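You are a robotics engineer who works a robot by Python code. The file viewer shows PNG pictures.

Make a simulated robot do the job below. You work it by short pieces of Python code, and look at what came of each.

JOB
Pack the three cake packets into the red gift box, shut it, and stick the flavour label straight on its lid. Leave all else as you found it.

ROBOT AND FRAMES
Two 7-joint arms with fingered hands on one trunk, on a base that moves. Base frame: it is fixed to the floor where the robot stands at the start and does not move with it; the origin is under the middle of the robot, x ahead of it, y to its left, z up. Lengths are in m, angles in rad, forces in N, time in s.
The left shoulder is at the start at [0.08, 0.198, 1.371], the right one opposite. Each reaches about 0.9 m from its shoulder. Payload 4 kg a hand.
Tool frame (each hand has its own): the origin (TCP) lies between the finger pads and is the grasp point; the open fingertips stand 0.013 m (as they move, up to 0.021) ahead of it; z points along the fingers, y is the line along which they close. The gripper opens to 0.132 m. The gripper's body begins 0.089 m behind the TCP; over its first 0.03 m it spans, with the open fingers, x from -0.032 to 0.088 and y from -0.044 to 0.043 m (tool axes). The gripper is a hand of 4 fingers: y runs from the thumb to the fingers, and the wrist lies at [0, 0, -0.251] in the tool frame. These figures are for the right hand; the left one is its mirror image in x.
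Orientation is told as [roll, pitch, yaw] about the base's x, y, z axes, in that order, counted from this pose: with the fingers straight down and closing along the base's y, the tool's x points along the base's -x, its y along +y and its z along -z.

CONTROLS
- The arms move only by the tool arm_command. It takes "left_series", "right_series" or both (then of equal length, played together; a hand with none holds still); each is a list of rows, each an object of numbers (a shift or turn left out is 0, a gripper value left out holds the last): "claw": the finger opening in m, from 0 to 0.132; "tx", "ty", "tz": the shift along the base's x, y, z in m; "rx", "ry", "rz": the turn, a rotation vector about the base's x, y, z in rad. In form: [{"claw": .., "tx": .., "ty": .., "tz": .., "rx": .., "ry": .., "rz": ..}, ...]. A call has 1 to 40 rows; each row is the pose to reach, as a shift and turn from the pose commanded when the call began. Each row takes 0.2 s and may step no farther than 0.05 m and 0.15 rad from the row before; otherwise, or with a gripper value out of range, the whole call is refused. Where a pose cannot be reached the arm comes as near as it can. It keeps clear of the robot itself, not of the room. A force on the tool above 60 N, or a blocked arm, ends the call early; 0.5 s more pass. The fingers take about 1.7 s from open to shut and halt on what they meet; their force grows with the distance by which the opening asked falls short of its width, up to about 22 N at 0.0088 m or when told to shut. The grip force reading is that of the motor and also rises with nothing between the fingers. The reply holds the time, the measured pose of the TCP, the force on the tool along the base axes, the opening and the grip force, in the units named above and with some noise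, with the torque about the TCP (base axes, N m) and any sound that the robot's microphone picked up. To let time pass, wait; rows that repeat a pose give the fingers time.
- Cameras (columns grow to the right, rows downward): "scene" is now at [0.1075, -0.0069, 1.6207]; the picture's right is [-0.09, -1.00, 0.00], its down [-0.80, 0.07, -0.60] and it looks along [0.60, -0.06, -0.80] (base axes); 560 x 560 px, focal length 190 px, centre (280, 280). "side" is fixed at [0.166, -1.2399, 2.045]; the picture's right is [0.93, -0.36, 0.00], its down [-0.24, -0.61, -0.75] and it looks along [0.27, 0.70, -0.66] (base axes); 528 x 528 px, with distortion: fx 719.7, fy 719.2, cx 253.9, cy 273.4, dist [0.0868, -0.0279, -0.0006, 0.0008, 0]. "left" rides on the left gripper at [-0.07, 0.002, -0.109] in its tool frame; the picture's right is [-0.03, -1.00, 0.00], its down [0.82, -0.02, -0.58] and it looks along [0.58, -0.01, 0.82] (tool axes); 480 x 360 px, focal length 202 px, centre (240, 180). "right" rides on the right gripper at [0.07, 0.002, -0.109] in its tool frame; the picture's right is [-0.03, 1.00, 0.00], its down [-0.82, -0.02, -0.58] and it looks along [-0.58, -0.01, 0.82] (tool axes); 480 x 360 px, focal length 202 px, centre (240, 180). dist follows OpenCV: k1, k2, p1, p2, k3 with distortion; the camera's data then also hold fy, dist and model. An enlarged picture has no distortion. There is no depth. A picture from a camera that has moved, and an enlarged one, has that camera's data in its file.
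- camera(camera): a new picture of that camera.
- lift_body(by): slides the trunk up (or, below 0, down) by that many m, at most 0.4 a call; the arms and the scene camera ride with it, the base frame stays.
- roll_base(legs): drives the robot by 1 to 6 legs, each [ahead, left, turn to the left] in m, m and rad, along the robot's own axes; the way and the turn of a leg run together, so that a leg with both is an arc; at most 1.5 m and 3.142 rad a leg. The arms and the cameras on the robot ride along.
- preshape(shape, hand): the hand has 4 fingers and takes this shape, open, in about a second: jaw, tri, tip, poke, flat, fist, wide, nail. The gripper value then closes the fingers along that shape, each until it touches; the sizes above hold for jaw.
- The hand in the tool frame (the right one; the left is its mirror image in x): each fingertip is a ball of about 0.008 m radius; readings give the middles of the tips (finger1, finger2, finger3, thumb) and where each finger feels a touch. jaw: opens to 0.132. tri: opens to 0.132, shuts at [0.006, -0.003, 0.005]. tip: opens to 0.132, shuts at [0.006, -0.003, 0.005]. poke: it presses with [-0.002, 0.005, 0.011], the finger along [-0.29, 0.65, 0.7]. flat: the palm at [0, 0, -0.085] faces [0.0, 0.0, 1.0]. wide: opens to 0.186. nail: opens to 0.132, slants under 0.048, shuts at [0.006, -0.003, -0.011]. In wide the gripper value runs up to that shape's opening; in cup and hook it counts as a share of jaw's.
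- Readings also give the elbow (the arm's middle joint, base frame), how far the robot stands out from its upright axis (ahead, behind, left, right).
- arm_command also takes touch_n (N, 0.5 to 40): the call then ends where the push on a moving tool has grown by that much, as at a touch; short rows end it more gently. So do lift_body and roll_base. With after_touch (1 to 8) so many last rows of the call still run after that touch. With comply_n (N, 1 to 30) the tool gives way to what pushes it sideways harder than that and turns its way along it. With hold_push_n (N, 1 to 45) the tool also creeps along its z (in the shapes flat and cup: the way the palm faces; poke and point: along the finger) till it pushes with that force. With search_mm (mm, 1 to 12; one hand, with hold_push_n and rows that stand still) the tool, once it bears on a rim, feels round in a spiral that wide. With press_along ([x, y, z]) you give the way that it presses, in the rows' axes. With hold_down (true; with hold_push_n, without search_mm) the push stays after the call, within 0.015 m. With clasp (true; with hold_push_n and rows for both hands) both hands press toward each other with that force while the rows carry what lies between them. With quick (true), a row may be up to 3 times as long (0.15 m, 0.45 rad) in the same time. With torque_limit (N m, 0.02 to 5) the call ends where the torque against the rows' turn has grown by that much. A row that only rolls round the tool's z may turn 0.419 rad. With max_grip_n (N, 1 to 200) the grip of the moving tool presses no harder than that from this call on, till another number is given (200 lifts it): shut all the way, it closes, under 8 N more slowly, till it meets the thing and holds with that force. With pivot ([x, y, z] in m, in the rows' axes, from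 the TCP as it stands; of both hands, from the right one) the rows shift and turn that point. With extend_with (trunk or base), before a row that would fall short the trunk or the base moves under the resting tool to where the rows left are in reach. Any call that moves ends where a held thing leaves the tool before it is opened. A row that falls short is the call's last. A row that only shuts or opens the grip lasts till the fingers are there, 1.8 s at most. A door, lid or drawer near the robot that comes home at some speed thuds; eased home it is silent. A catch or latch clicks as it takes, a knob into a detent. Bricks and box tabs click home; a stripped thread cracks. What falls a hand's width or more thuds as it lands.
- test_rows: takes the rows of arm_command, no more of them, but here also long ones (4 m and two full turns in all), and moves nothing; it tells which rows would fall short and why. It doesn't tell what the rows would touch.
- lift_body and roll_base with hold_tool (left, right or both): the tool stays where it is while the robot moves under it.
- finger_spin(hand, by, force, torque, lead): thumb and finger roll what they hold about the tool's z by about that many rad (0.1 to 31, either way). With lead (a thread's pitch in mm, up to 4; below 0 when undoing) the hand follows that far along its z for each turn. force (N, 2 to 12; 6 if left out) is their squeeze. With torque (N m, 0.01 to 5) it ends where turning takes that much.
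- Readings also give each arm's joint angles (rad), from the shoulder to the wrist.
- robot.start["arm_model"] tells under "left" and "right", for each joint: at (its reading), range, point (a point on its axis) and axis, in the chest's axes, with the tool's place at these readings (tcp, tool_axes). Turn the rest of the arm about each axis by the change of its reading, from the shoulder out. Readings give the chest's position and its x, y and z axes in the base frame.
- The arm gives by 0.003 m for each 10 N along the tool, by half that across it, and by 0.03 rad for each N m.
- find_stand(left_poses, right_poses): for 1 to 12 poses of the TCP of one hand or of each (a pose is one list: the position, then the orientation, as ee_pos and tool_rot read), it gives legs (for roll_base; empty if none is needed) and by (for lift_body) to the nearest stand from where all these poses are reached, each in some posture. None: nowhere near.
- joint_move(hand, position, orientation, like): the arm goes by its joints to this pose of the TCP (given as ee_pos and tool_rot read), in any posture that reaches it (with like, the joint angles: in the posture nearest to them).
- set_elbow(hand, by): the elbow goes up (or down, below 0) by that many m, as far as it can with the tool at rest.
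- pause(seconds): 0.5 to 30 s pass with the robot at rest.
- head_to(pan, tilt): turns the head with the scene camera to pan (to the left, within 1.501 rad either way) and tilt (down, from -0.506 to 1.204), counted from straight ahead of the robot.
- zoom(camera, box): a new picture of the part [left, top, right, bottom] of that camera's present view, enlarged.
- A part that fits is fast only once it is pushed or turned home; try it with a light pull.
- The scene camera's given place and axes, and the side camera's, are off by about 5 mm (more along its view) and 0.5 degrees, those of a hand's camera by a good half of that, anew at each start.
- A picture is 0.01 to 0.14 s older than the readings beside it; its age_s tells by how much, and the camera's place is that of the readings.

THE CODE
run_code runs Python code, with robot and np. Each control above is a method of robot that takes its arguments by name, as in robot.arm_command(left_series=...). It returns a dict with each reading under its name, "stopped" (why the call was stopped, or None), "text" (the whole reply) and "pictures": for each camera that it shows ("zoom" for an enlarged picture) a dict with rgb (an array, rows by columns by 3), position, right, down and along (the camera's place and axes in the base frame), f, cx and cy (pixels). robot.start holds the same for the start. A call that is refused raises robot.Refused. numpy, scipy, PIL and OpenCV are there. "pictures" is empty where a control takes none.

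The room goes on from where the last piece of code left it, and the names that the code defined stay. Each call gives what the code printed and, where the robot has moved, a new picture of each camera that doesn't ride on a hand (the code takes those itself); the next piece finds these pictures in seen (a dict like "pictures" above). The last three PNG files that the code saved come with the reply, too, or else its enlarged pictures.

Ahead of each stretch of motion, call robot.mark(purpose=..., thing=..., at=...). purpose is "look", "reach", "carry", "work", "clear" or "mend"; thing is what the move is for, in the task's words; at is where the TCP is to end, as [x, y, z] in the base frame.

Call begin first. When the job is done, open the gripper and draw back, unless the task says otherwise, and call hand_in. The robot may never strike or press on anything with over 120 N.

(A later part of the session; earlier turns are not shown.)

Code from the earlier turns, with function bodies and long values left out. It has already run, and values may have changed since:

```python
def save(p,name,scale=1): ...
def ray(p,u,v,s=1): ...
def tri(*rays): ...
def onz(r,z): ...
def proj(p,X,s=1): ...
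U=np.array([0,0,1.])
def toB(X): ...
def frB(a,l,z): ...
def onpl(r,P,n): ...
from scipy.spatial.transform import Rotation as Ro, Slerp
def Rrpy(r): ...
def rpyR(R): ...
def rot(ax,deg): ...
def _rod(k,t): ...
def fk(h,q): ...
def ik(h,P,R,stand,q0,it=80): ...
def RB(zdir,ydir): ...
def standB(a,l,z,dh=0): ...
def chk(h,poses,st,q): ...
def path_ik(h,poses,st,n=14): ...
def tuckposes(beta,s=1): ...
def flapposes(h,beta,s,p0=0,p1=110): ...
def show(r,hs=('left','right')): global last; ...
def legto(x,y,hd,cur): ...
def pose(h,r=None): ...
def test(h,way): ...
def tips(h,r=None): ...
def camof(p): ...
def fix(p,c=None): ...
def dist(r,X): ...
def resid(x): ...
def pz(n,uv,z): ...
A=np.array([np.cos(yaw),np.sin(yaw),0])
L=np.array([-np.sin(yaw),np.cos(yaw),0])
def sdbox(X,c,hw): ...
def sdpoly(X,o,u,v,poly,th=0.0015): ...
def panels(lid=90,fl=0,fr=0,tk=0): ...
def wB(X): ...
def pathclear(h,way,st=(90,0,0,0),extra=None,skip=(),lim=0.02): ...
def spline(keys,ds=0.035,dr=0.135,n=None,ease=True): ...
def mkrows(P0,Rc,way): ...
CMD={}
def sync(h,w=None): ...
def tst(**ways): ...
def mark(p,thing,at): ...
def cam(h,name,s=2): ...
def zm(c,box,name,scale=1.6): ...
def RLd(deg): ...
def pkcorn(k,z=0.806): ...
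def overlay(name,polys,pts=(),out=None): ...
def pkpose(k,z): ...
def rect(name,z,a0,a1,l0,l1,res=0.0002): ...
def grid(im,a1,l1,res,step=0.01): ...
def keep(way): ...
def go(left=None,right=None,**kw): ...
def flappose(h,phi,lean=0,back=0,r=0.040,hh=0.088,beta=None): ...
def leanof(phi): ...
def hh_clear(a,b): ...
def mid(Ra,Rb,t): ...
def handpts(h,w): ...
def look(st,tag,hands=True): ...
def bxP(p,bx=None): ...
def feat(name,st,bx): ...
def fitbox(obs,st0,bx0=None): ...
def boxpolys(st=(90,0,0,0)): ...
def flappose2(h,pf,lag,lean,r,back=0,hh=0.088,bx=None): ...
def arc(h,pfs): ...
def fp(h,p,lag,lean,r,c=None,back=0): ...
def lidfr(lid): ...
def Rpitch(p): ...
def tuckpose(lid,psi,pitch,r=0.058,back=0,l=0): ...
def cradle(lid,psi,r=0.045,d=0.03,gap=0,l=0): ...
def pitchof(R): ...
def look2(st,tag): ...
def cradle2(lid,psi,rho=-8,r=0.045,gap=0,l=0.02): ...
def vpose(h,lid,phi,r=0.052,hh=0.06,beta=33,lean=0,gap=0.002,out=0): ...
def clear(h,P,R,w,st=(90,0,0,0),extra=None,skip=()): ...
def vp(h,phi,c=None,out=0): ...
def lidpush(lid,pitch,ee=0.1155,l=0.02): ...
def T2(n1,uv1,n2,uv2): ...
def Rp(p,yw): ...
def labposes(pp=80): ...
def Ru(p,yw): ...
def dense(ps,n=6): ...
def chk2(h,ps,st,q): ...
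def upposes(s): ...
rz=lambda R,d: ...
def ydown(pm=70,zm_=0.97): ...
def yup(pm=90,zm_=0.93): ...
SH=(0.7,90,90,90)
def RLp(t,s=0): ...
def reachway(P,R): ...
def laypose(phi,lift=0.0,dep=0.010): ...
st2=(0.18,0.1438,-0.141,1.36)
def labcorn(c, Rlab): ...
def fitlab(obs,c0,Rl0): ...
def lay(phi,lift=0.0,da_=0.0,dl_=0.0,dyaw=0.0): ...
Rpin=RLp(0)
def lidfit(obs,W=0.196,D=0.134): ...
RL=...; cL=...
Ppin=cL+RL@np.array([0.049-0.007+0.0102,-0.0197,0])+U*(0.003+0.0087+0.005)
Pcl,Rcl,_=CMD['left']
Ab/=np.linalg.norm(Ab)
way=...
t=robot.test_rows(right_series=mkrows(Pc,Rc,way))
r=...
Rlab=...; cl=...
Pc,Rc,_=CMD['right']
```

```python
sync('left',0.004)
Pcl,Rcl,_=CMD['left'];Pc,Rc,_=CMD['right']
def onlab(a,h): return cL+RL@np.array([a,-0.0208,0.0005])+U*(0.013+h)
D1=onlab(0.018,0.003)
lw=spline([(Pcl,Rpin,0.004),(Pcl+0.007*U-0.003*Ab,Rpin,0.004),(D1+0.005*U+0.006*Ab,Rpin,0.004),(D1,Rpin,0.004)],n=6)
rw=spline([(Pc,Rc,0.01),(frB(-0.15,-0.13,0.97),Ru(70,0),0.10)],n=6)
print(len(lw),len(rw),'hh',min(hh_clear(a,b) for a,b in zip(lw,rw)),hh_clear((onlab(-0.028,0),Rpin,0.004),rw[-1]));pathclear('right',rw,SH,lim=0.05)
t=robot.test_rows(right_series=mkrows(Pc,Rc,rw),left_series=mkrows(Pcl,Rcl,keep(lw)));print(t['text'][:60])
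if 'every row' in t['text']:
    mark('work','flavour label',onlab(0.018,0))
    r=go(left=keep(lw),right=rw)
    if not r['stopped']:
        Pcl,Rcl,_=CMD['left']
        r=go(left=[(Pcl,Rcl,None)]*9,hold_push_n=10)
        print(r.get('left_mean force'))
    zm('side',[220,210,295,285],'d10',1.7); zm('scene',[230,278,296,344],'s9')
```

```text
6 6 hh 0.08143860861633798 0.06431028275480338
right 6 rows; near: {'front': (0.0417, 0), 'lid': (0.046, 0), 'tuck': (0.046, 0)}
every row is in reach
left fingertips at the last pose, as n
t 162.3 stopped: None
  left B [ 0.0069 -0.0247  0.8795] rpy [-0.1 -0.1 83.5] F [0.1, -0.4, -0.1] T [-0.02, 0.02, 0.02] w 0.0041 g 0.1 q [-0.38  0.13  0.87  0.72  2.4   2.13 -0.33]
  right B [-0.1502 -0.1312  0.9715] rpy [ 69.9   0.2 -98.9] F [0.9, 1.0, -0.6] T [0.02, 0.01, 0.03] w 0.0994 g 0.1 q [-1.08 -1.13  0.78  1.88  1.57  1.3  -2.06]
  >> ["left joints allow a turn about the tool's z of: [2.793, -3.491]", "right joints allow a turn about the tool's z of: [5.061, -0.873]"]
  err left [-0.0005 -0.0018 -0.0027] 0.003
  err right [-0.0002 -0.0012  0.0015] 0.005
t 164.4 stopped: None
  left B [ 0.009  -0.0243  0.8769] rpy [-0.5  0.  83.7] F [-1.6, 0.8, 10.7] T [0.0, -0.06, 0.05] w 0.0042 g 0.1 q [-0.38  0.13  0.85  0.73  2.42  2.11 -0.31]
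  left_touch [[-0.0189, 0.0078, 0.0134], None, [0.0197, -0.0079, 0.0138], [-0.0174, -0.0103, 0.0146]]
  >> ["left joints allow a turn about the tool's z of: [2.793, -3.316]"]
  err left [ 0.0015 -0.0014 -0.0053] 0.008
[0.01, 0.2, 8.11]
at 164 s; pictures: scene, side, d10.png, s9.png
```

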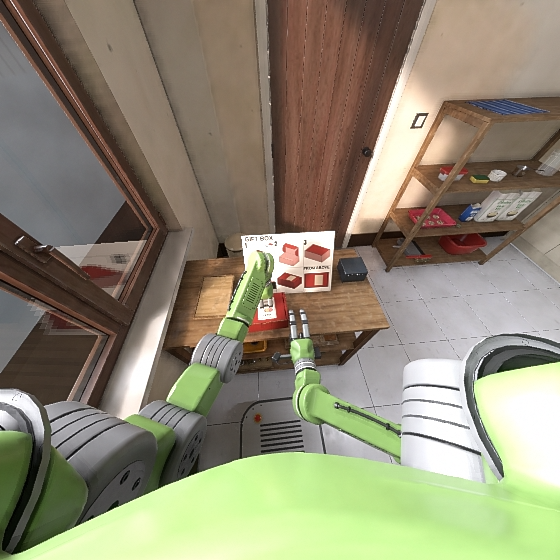

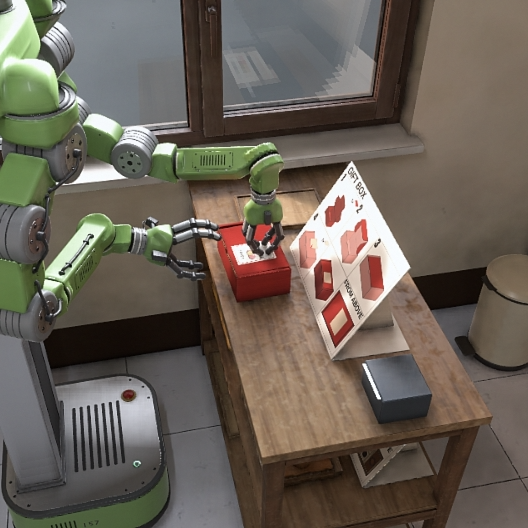

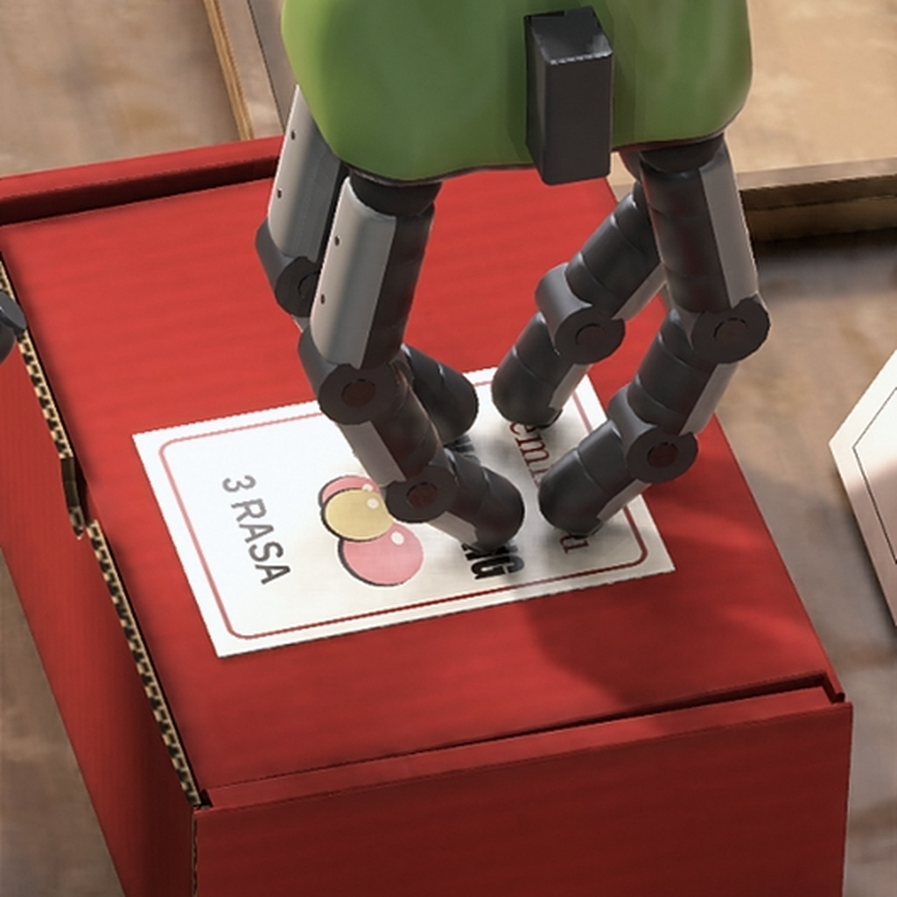

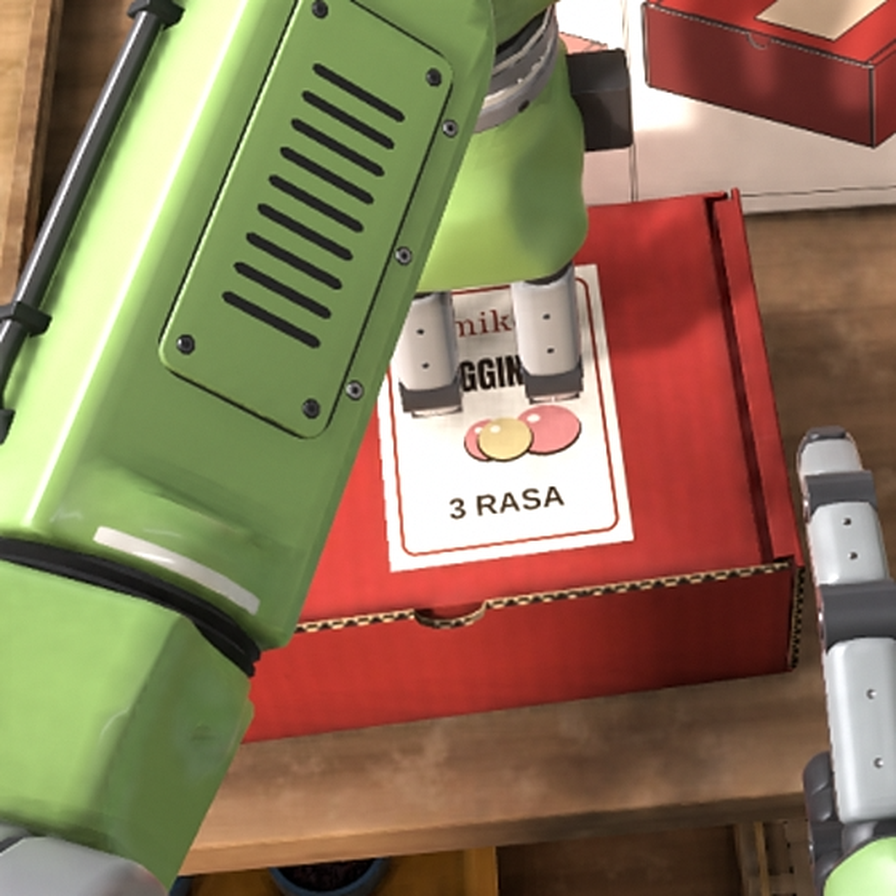

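```python
sync('left',0.004)
Pcl,Rcl,_=CMD['left']
D2=onlab(-0.028,0.005)+0.001*L
lw=spline([(Pcl,Rpin,0.004),(Pcl+0.011*U-0.002*Ab,Rpin,0.004),(D2+0.005*U+0.008*Ab,Rpin,0.004),(D2,Rpin,0.004)],n=6)
mark('work','flavour label',onlab(-0.028,0))
r=go(left=keep(lw))
if not r['stopped']:
    Pcl,Rcl,_=CMD['left']
    r=go(left=[(Pcl,Rcl,None)]*10,hold_push_n=7)
    print(r.get('left_mean force'))
zm('side',[220,210,295,285],'d11',1.7); zm('scene',[230,278,296,344],'s10')
```

```text
t 166.1 stopped: None
  left B [-0.0399 -0.023   0.8803] rpy [ 0.5 -0.1 83.7] F [0.2, -0.5, 1.1] T [-0.01, 0.01, 0.03] w 0.0047 g 0.0 q [-0.41 -0.08  1.    0.85  2.36  2.22 -0.34]
  left_touch [[-0.0166, 0.0077, 0.0143], None, [0.021, -0.009, 0.0144], None]
  >> ["left joints allow a turn about the tool's z of: [2.793, -3.491]"]
  err left [-0.0014  0.001  -0.0048] 0.008
t 168.6 stopped: None
  left B [-0.0389 -0.0231  0.8753] rpy [ 0.2 -0.3 83.7] F [-0.1, 0.9, 7.2] T [0.08, -0.1, -0.02] w 0.0035 g 0.0 q [-0.42 -0.08  0.98  0.86  2.37  2.2  -0.33]
  left_touch [None, None, [0.0196, -0.0088, 0.0134], [-0.0175, -0.0111, 0.0144]]
  >> ["left joints allow a turn about the tool's z of: [2.793, -3.491]"]
  err left [-0.0003  0.0009 -0.0098] 0.006
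[0.0, 0.56, 5.27]
at 169 s; pictures: scene, side, d11.png, s10.png
```

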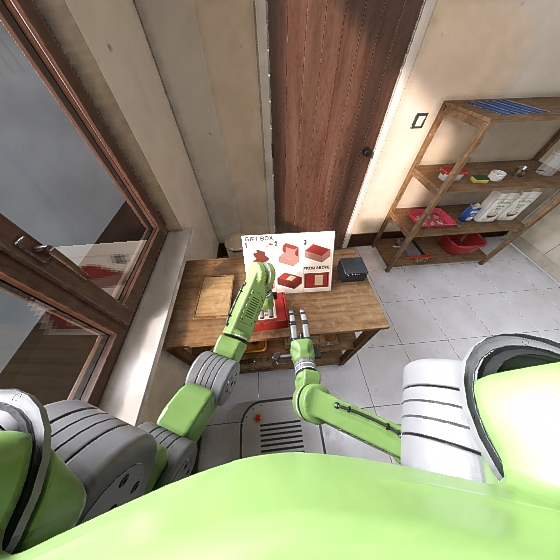

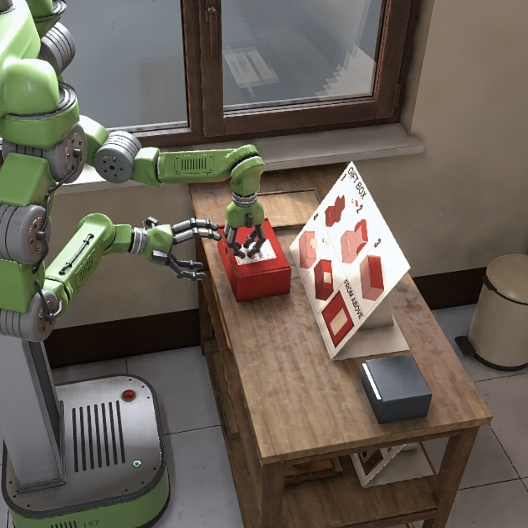

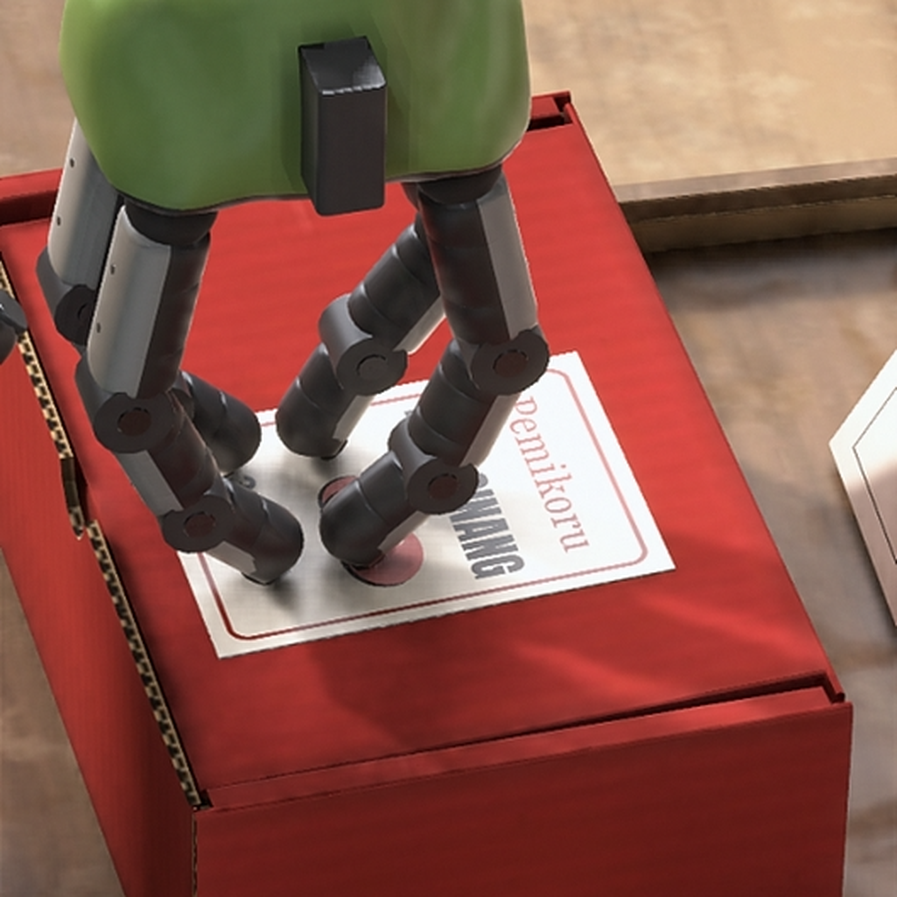

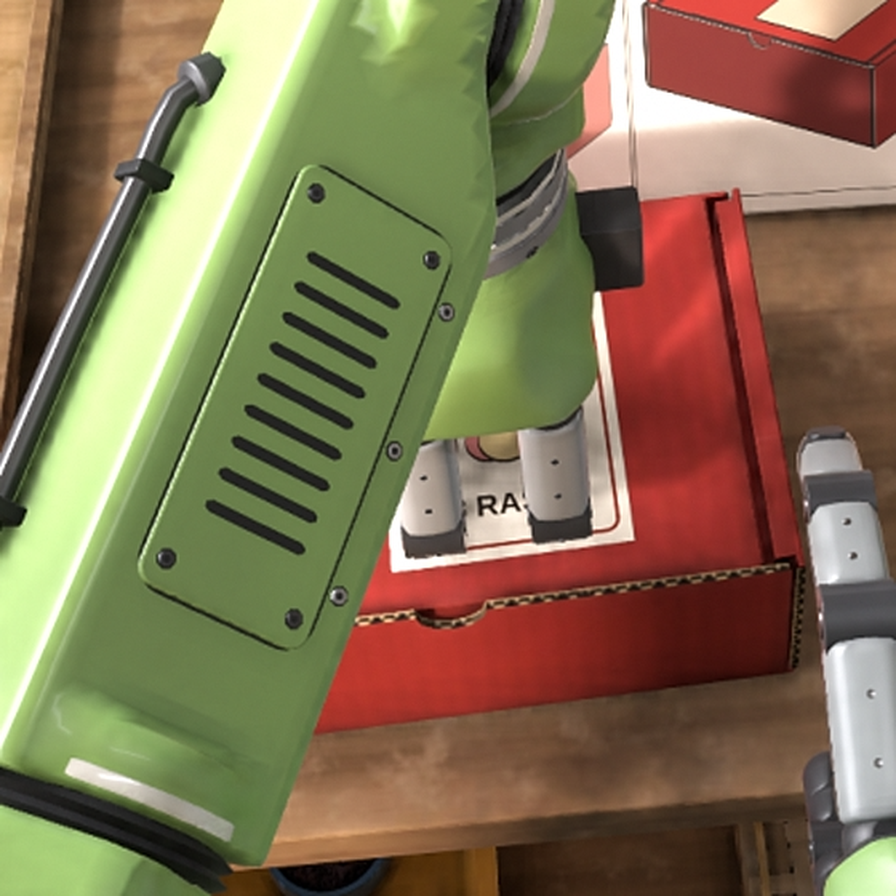

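```python
sync('left',0.004)
Pcl,Rcl,_=CMD['left']
Pe=frB(-0.11,0.13,1.0);Re=RLp(25)
lw=spline([(Pcl,Rpin,0.004),(Pcl+0.03*U,Rpin,0.01),(Pe,Re,0.10)])
pathclear('left',lw,SH,lim=0.03);print('hh',min(hh_clear(a,CMD['right']) for a in lw))
t=robot.test_rows(left_series=mkrows(Pcl,Rcl,lw));print(t['text'][:200])
if 'every row' in t['text']:
    mark('clear','red gift box',Pe)
    r=go(left=lw)
    zm('side',[205,205,305,305],'d12',1.7); zm('scene',[230,278,296,344],'s11')
```

```text
left 8 rows; near: {'front': (0.0286, 0), 'lid': (0.0161, 0), 'tuck': (0.025, 0)}
hh 0.06345680974023185
every row is in reach
left fingertips at the last pose, as now bent (base frame): [[0.612, 0.272, 0.988], [0.608, 0.236, 0.988], [0.626, 0.234, 0.997], [0.63, 0.27, 0.996]]
t 171.4 stopped: None
  left B [-0.1115  0.1298  0.9971] rpy [-24.6   0.7  83.7] F [-0.3, 0.4, 0.7] T [-0.02, -0.03, 0.0] w 0.0983 g 0.0 q [-0.12 -0.91  1.24  1.78  2.38  2.08 -0.57]
  >> ["left joints allow a turn about the tool's z of: [2.443, -4.014]"]
  err left [-0.0015 -0.0002 -0.0029] 0.014
at 171 s; pictures: scene, side, d12.png, s11.png
```

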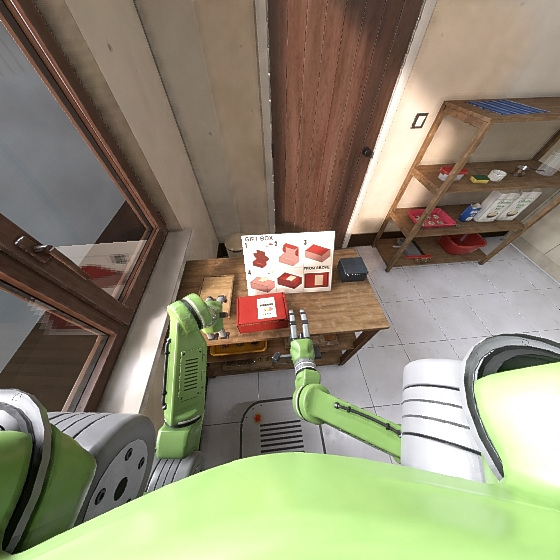

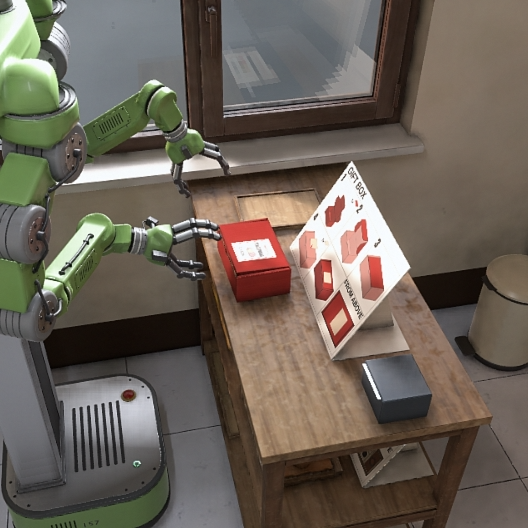

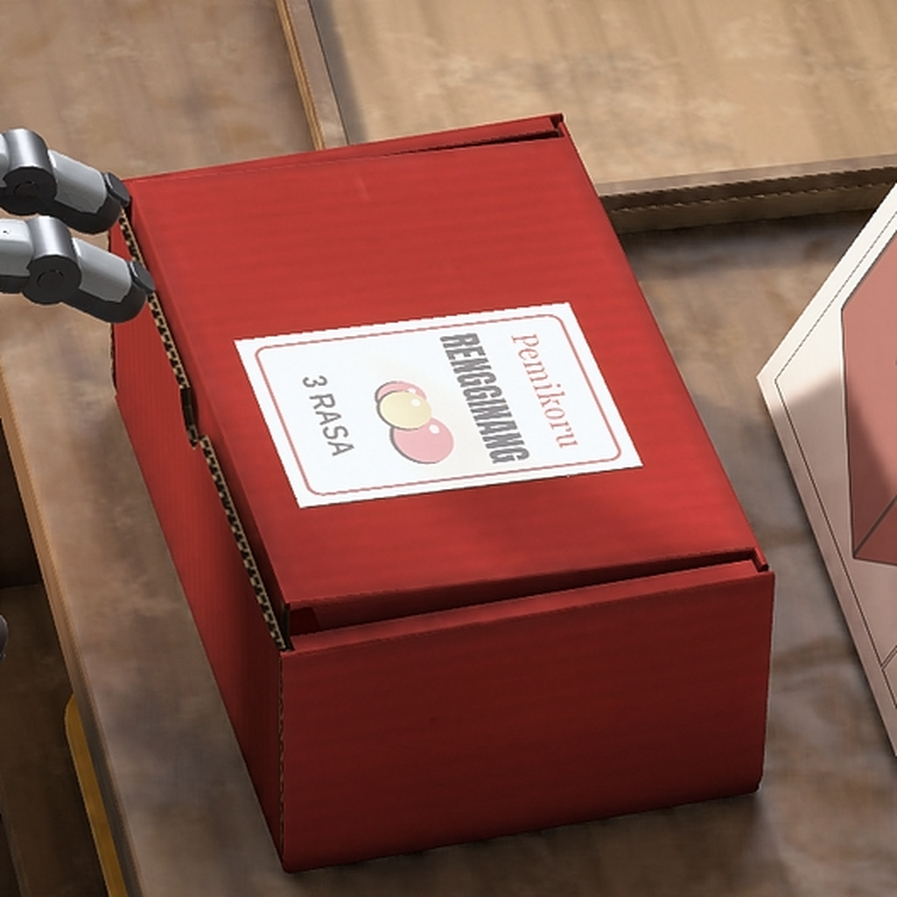

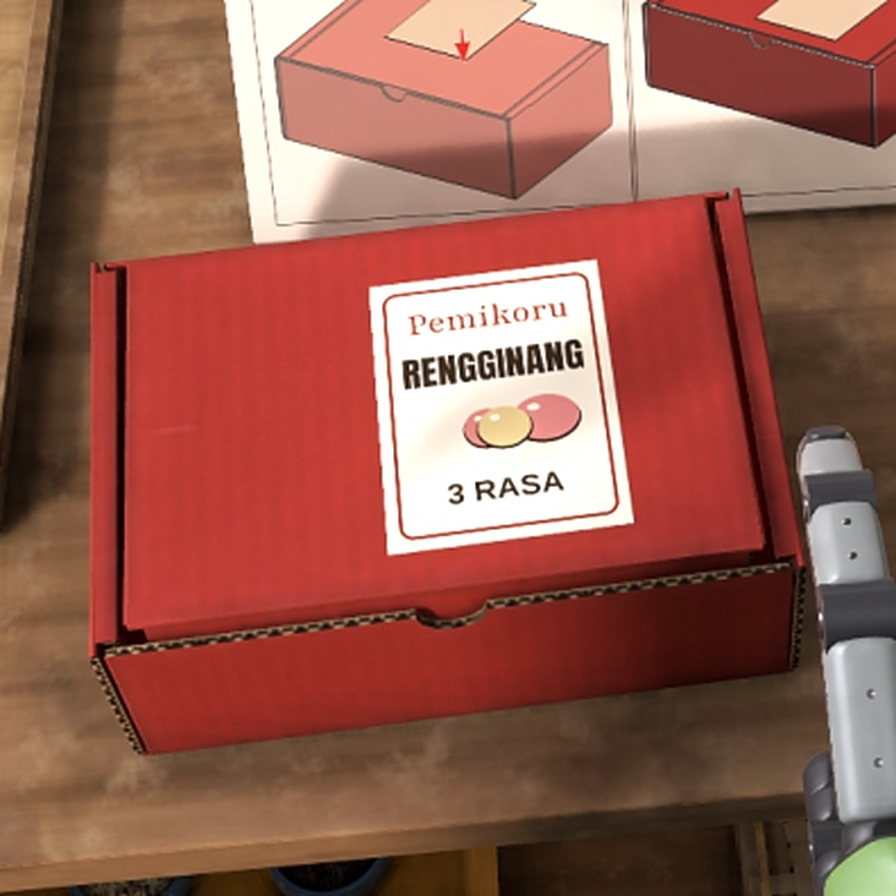

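```python
for nm,a,b in [('lidFR',(763,549),(287,603)),('lidBR',(706,195),(752,548))]:
    p,e=T2('s11',a,'d12',b);print(nm,toB(p),e)
zm('side',[225,255,295,305],'d13',1.7)
r=robot.pause(seconds=3);show(r)
zm('side',[225,255,295,305],'d14',1.7)
```

```text
lidFR [-0.0737 -0.1031  0.8718] 0.001
lidBR [ 0.0604 -0.0985  0.8655] 0.001
t 174.4 stopped: None
  left B [-0.1116  0.1298  0.997 ] rpy [-24.6   0.7  83.7] F [0.6, 0.7, 0.3] T [-0.01, -0.03, -0.01] w 0.0983 g 0.0 q [-0.12 -0.91  1.24  1.78  2.38  2.08 -0.57]
  right B [-0.1512 -0.1315  0.973 ] rpy [ 70.    0.1 -98.9] F [0.0, -0.4, 0.3] T [0.0, 0.01, 0.0] w 0.0995 g 0.1 q [-1.08 -1.13  0.78  1.88  1.58  1.3  -2.06]
at 174 s; pictures: scene, side, d13.png, d14.png
```

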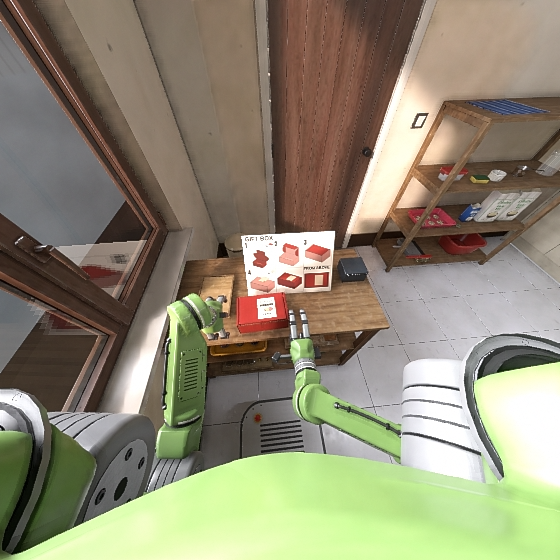

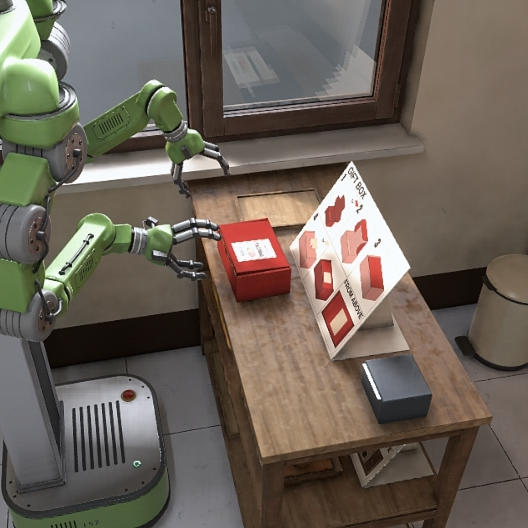

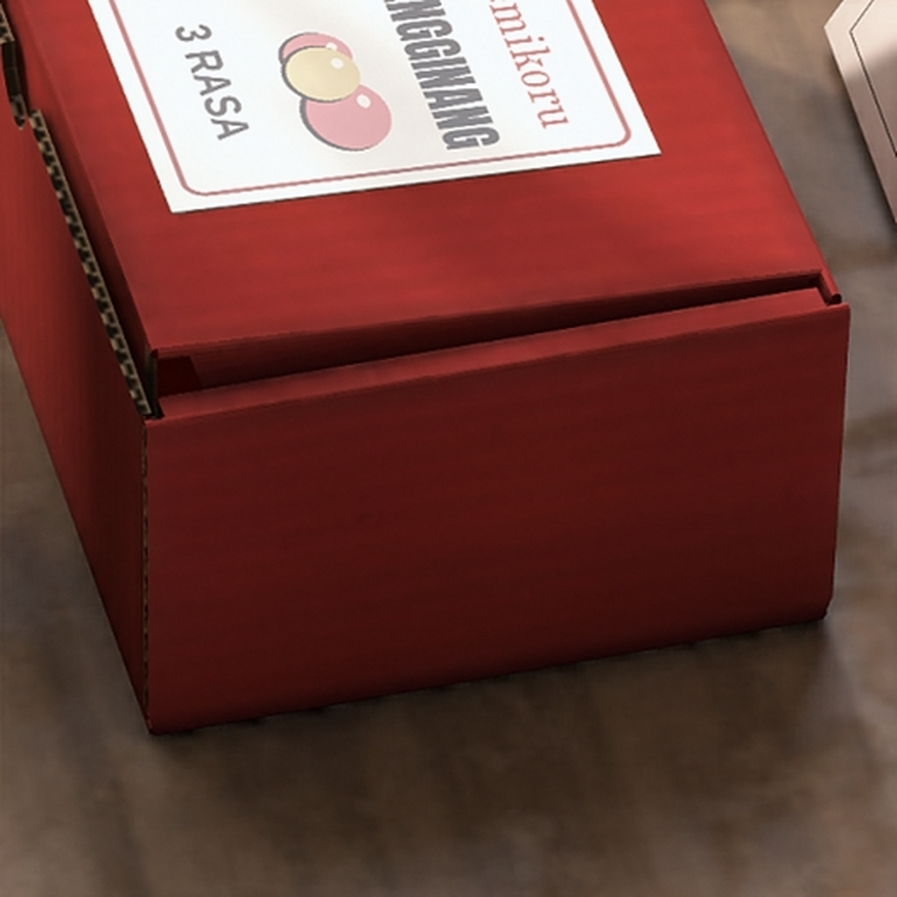

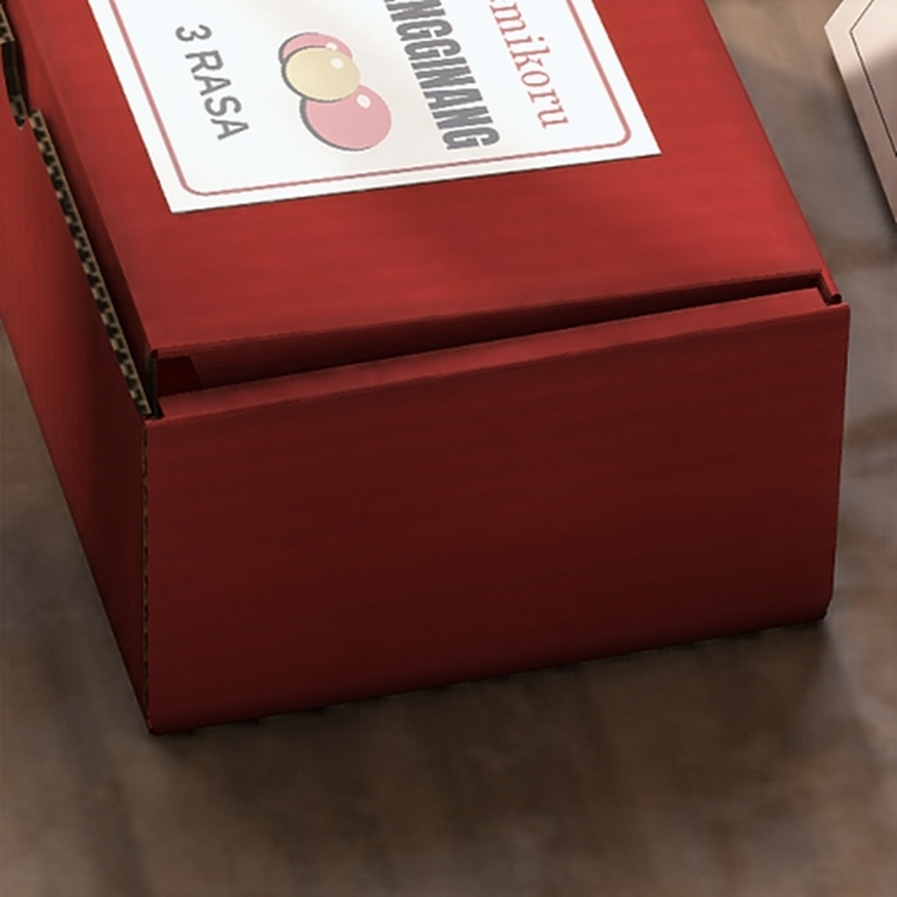

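```python
sync('left',0.10)
Pcl,Rcl,_=CMD['left']
Pq=bxP((-0.043,0.042,0.8715+0.013+0.004))
lw=spline([(Pcl,Rcl,0.10),(Pq+0.035*U+0.012*L-0.006*A,RLp(5),0.004),(Pq,Rpin,0.004)],ds=0.025)
lw=[(a,b,0.004) for a,b,c in lw]
pathclear('left',[(a,b,0.05) for a,b,c in lw],(2.7,90,90,90),lim=0.03);print('hh',min(hh_clear(a,CMD['right']) for a in lw))
t=robot.test_rows(left_series=mkrows(Pcl,Rcl,lw+[(Pq-0.015*U,Rpin,None)]));print(t['text'][:200])
if 'every row' in t['text']:
    mark('mend','red gift box lid',Pq-0.013*U)
    r=go(left=lw)
    if not r['stopped']:
        Pcl,Rcl,_=CMD['left']
        r=go(left=[(Pcl,Rcl,None)]*20,hold_push_n=5)
        print(r.get('left_mean force'))
    zm('side',[225,255,295,305],'d15',1.7)
```

```text
left 8 rows; near: {'front': (0.0107, 7), 'lid': (0.0063, 7), 'tuck': (0.01, 7)}
hh 0.10577148624014765
every row is in reach
left fingertips at the last pose, as now bent (base frame): [[0.602, 0.178, 0.867], [0.598, 0.142, 0.868], [0.712, 0.129, 0.868], [0.715, 0.165, 0.867]]
t 176.6 stopped: None
  left B [-0.0557  0.0371  0.8875] rpy [ 0.1 -0.3 83.6] F [0.5, 0.7, 0.1] T [-0.03, 0.0, 0.01] w 0.0502 g 0.0 q [-0.3  -0.26  1.1   0.98  2.31  2.28 -0.5 ]
  >> ["left joints allow a turn about the tool's z of: [2.618, -3.84]"]
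  err left [ 0.0019  0.0003 -0.001 ] 0.005
t 181.0 stopped: None
  left B [-0.0568  0.0356  0.876 ] rpy [-0.1 -0.3 83.6] F [-1.9, 0.3, 5.9] T [0.0, -0.06, 0.01] w 0.0033 g 0.1 q [-0.3  -0.25  1.06  0.98  2.34  2.23 -0.47]
  left_touch [None, [0.0183, 0.0146, 0.0116], [0.0197, -0.0094, 0.0152], [-0.0151, -0.0127, 0.0149]]
  >> ["left joints allow a turn about the tool's z of: [2.618, -3.665]"]
  err left [ 0.0008 -0.0012 -0.0125] 0.005
[-0.54, 0.21, 3.28]
at 181 s; pictures: scene, side, d15.png
```

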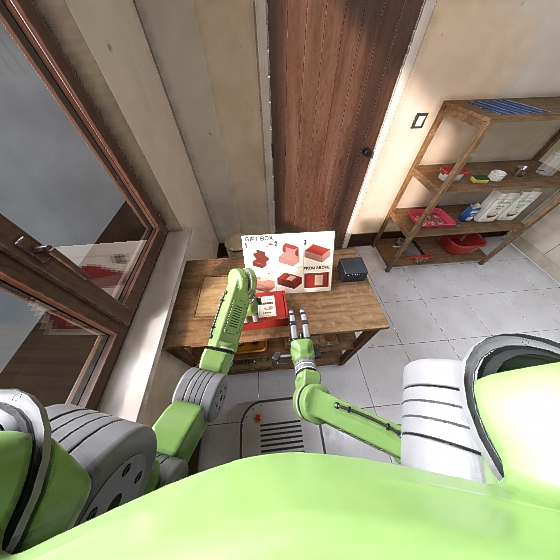

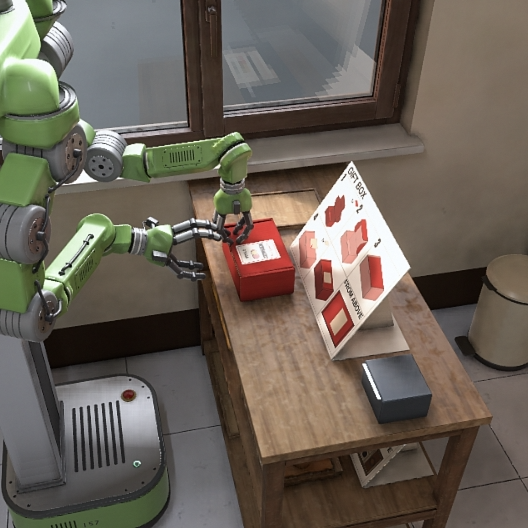

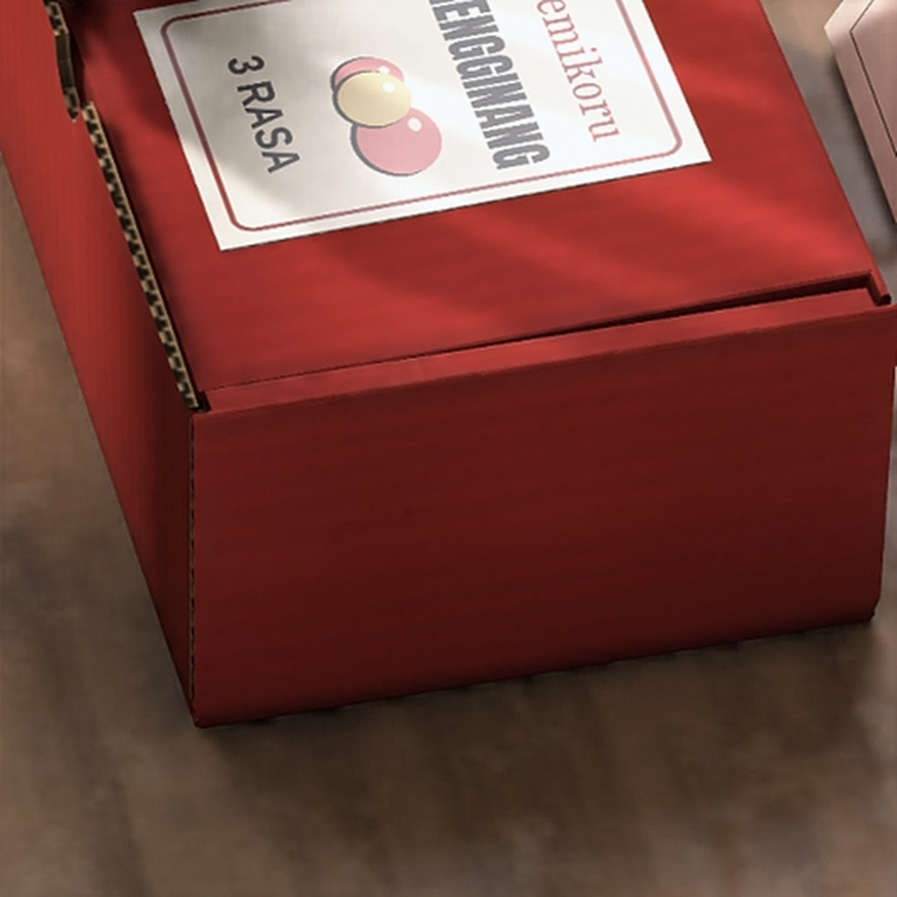

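```python
r=robot.pause(seconds=8);show(r,('left',));print(r['left_mean force'],r['left_fingertips'])
zm('side',[210,205,285,280],'d16',1.7); zm('scene',[230,278,296,344],'s12');cam('left','h9')
```

```text
t 189.0 stopped: None
  left B [-0.0552  0.0372  0.8743] rpy [-0.4 -0.2 83.7] F [2.5, 0.8, 5.0] T [-0.06, -0.02, 0.04] w 0.0037 g 0.1 q [-0.3  -0.25  1.05  0.98  2.34  2.23 -0.47]
  left_touch [None, None, [0.0196, -0.0086, 0.0142], None]
[0.8, 0.54, 4.93] [[-0.018, 0.0096, 0.0061], [0.0176, 0.0101, 0.0055], [0.0186, -0.0102, 0.0049], [-0.0194, -0.0097, 0.0046]]
at 189 s; pictures: scene, side, d16.png, s12.png, h9.png
```

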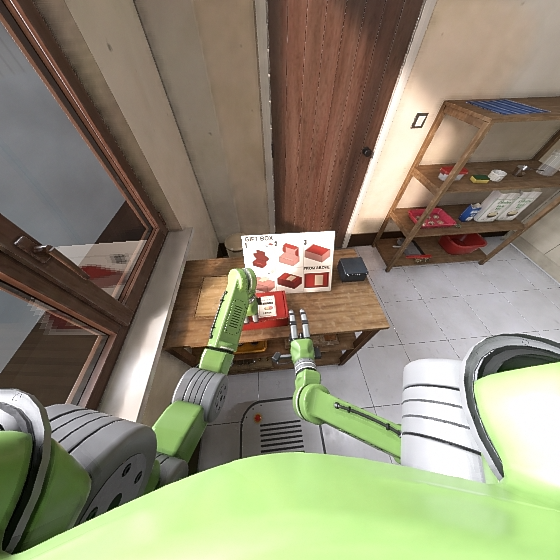

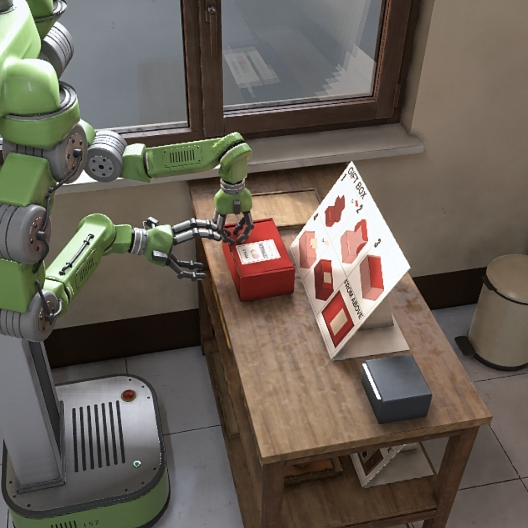

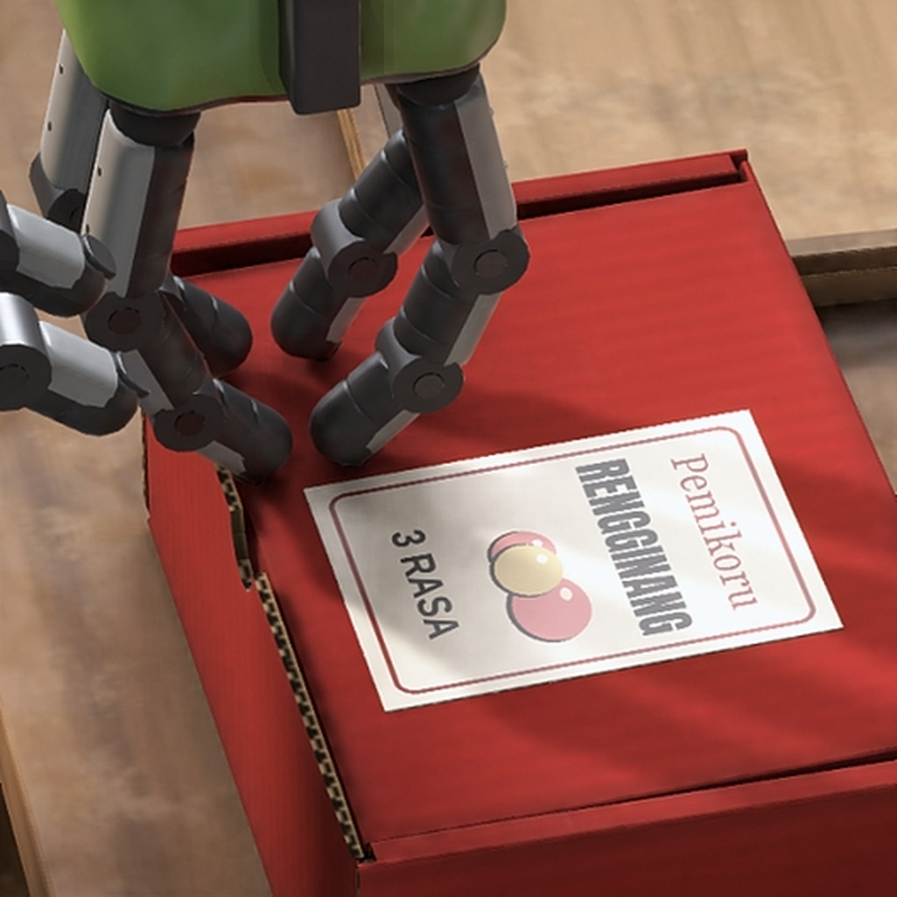

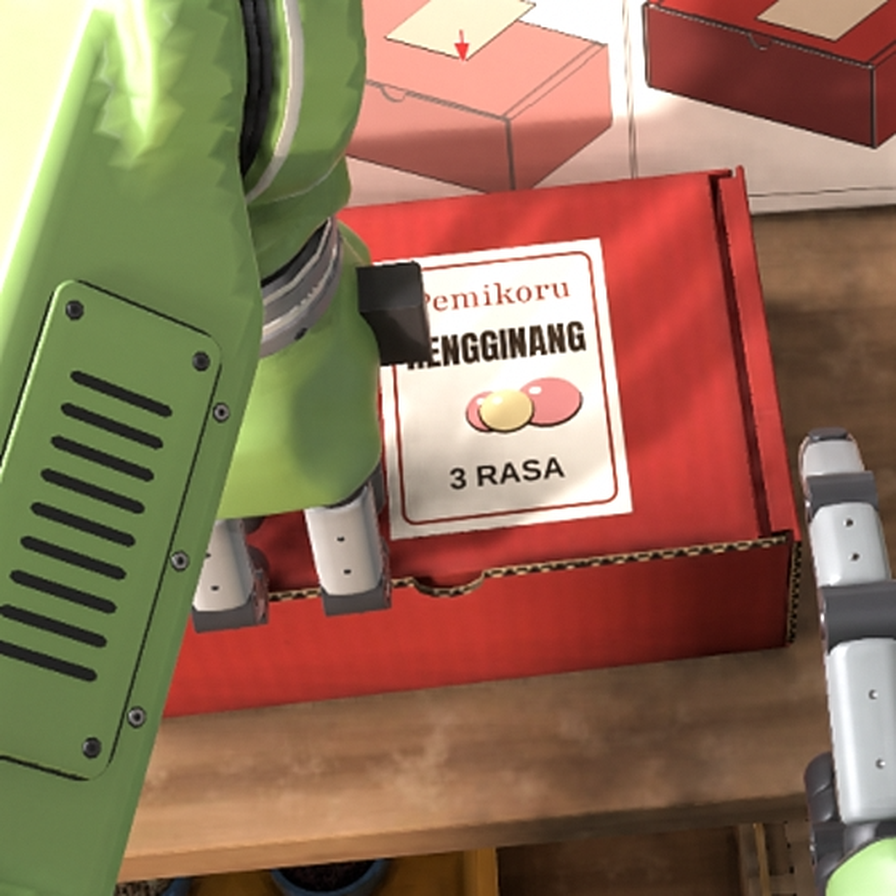

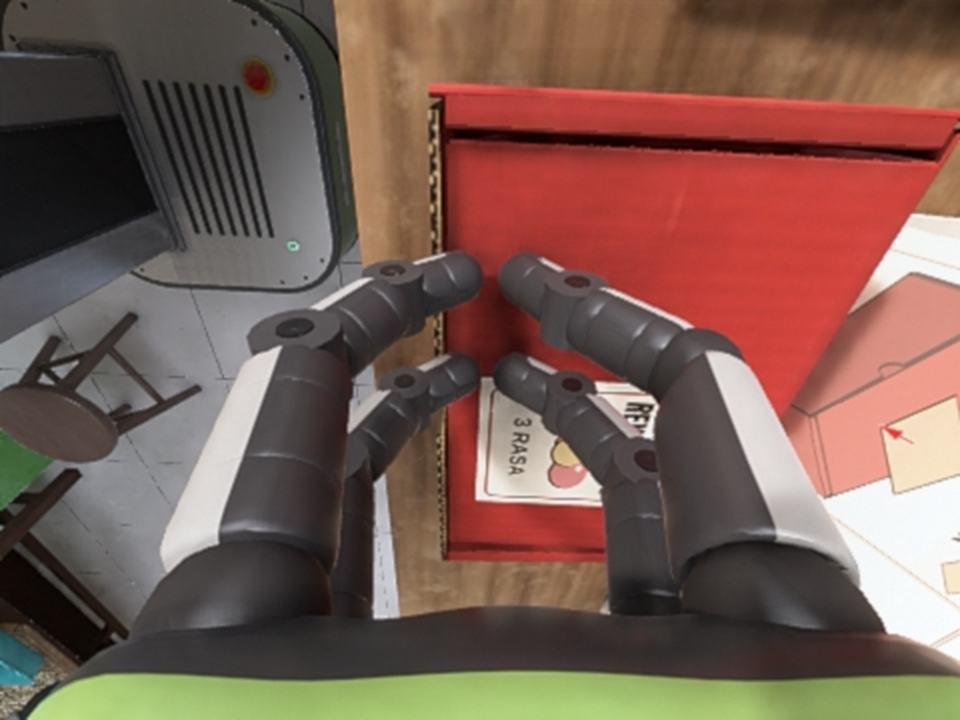

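```python
Pcl,Rcl,_=CMD['left']
hs=np.cumsum([0.0008]*12+[0.0012,0.0016,0.0022,0.003,0.004,0.005])
mark('clear','red gift box lid',Pcl+hs[-1]*U)
r=go(left=[(Pcl+h*U,Rcl,None) for h in hs])
zm('side',[229,255,299,305],'d17',1.7); zm('scene',[230,278,296,344],'s13')
```

```text
t 193.0 stopped: None
  left B [-0.0563  0.038   0.9004] rpy [-0.1 -0.3 83.5] F [0.0, 0.2, 0.5] T [-0.02, 0.01, 0.0] w 0.0032 g 0.1 q [-0.3  -0.27  1.13  0.98  2.28  2.32 -0.53]
  >> ["left joints allow a turn about the tool's z of: [2.618, -3.84]"]
  err left [ 0.0005  0.0024 -0.0022] 0.001
at 193 s; pictures: scene, side, d17.png, s13.png
```

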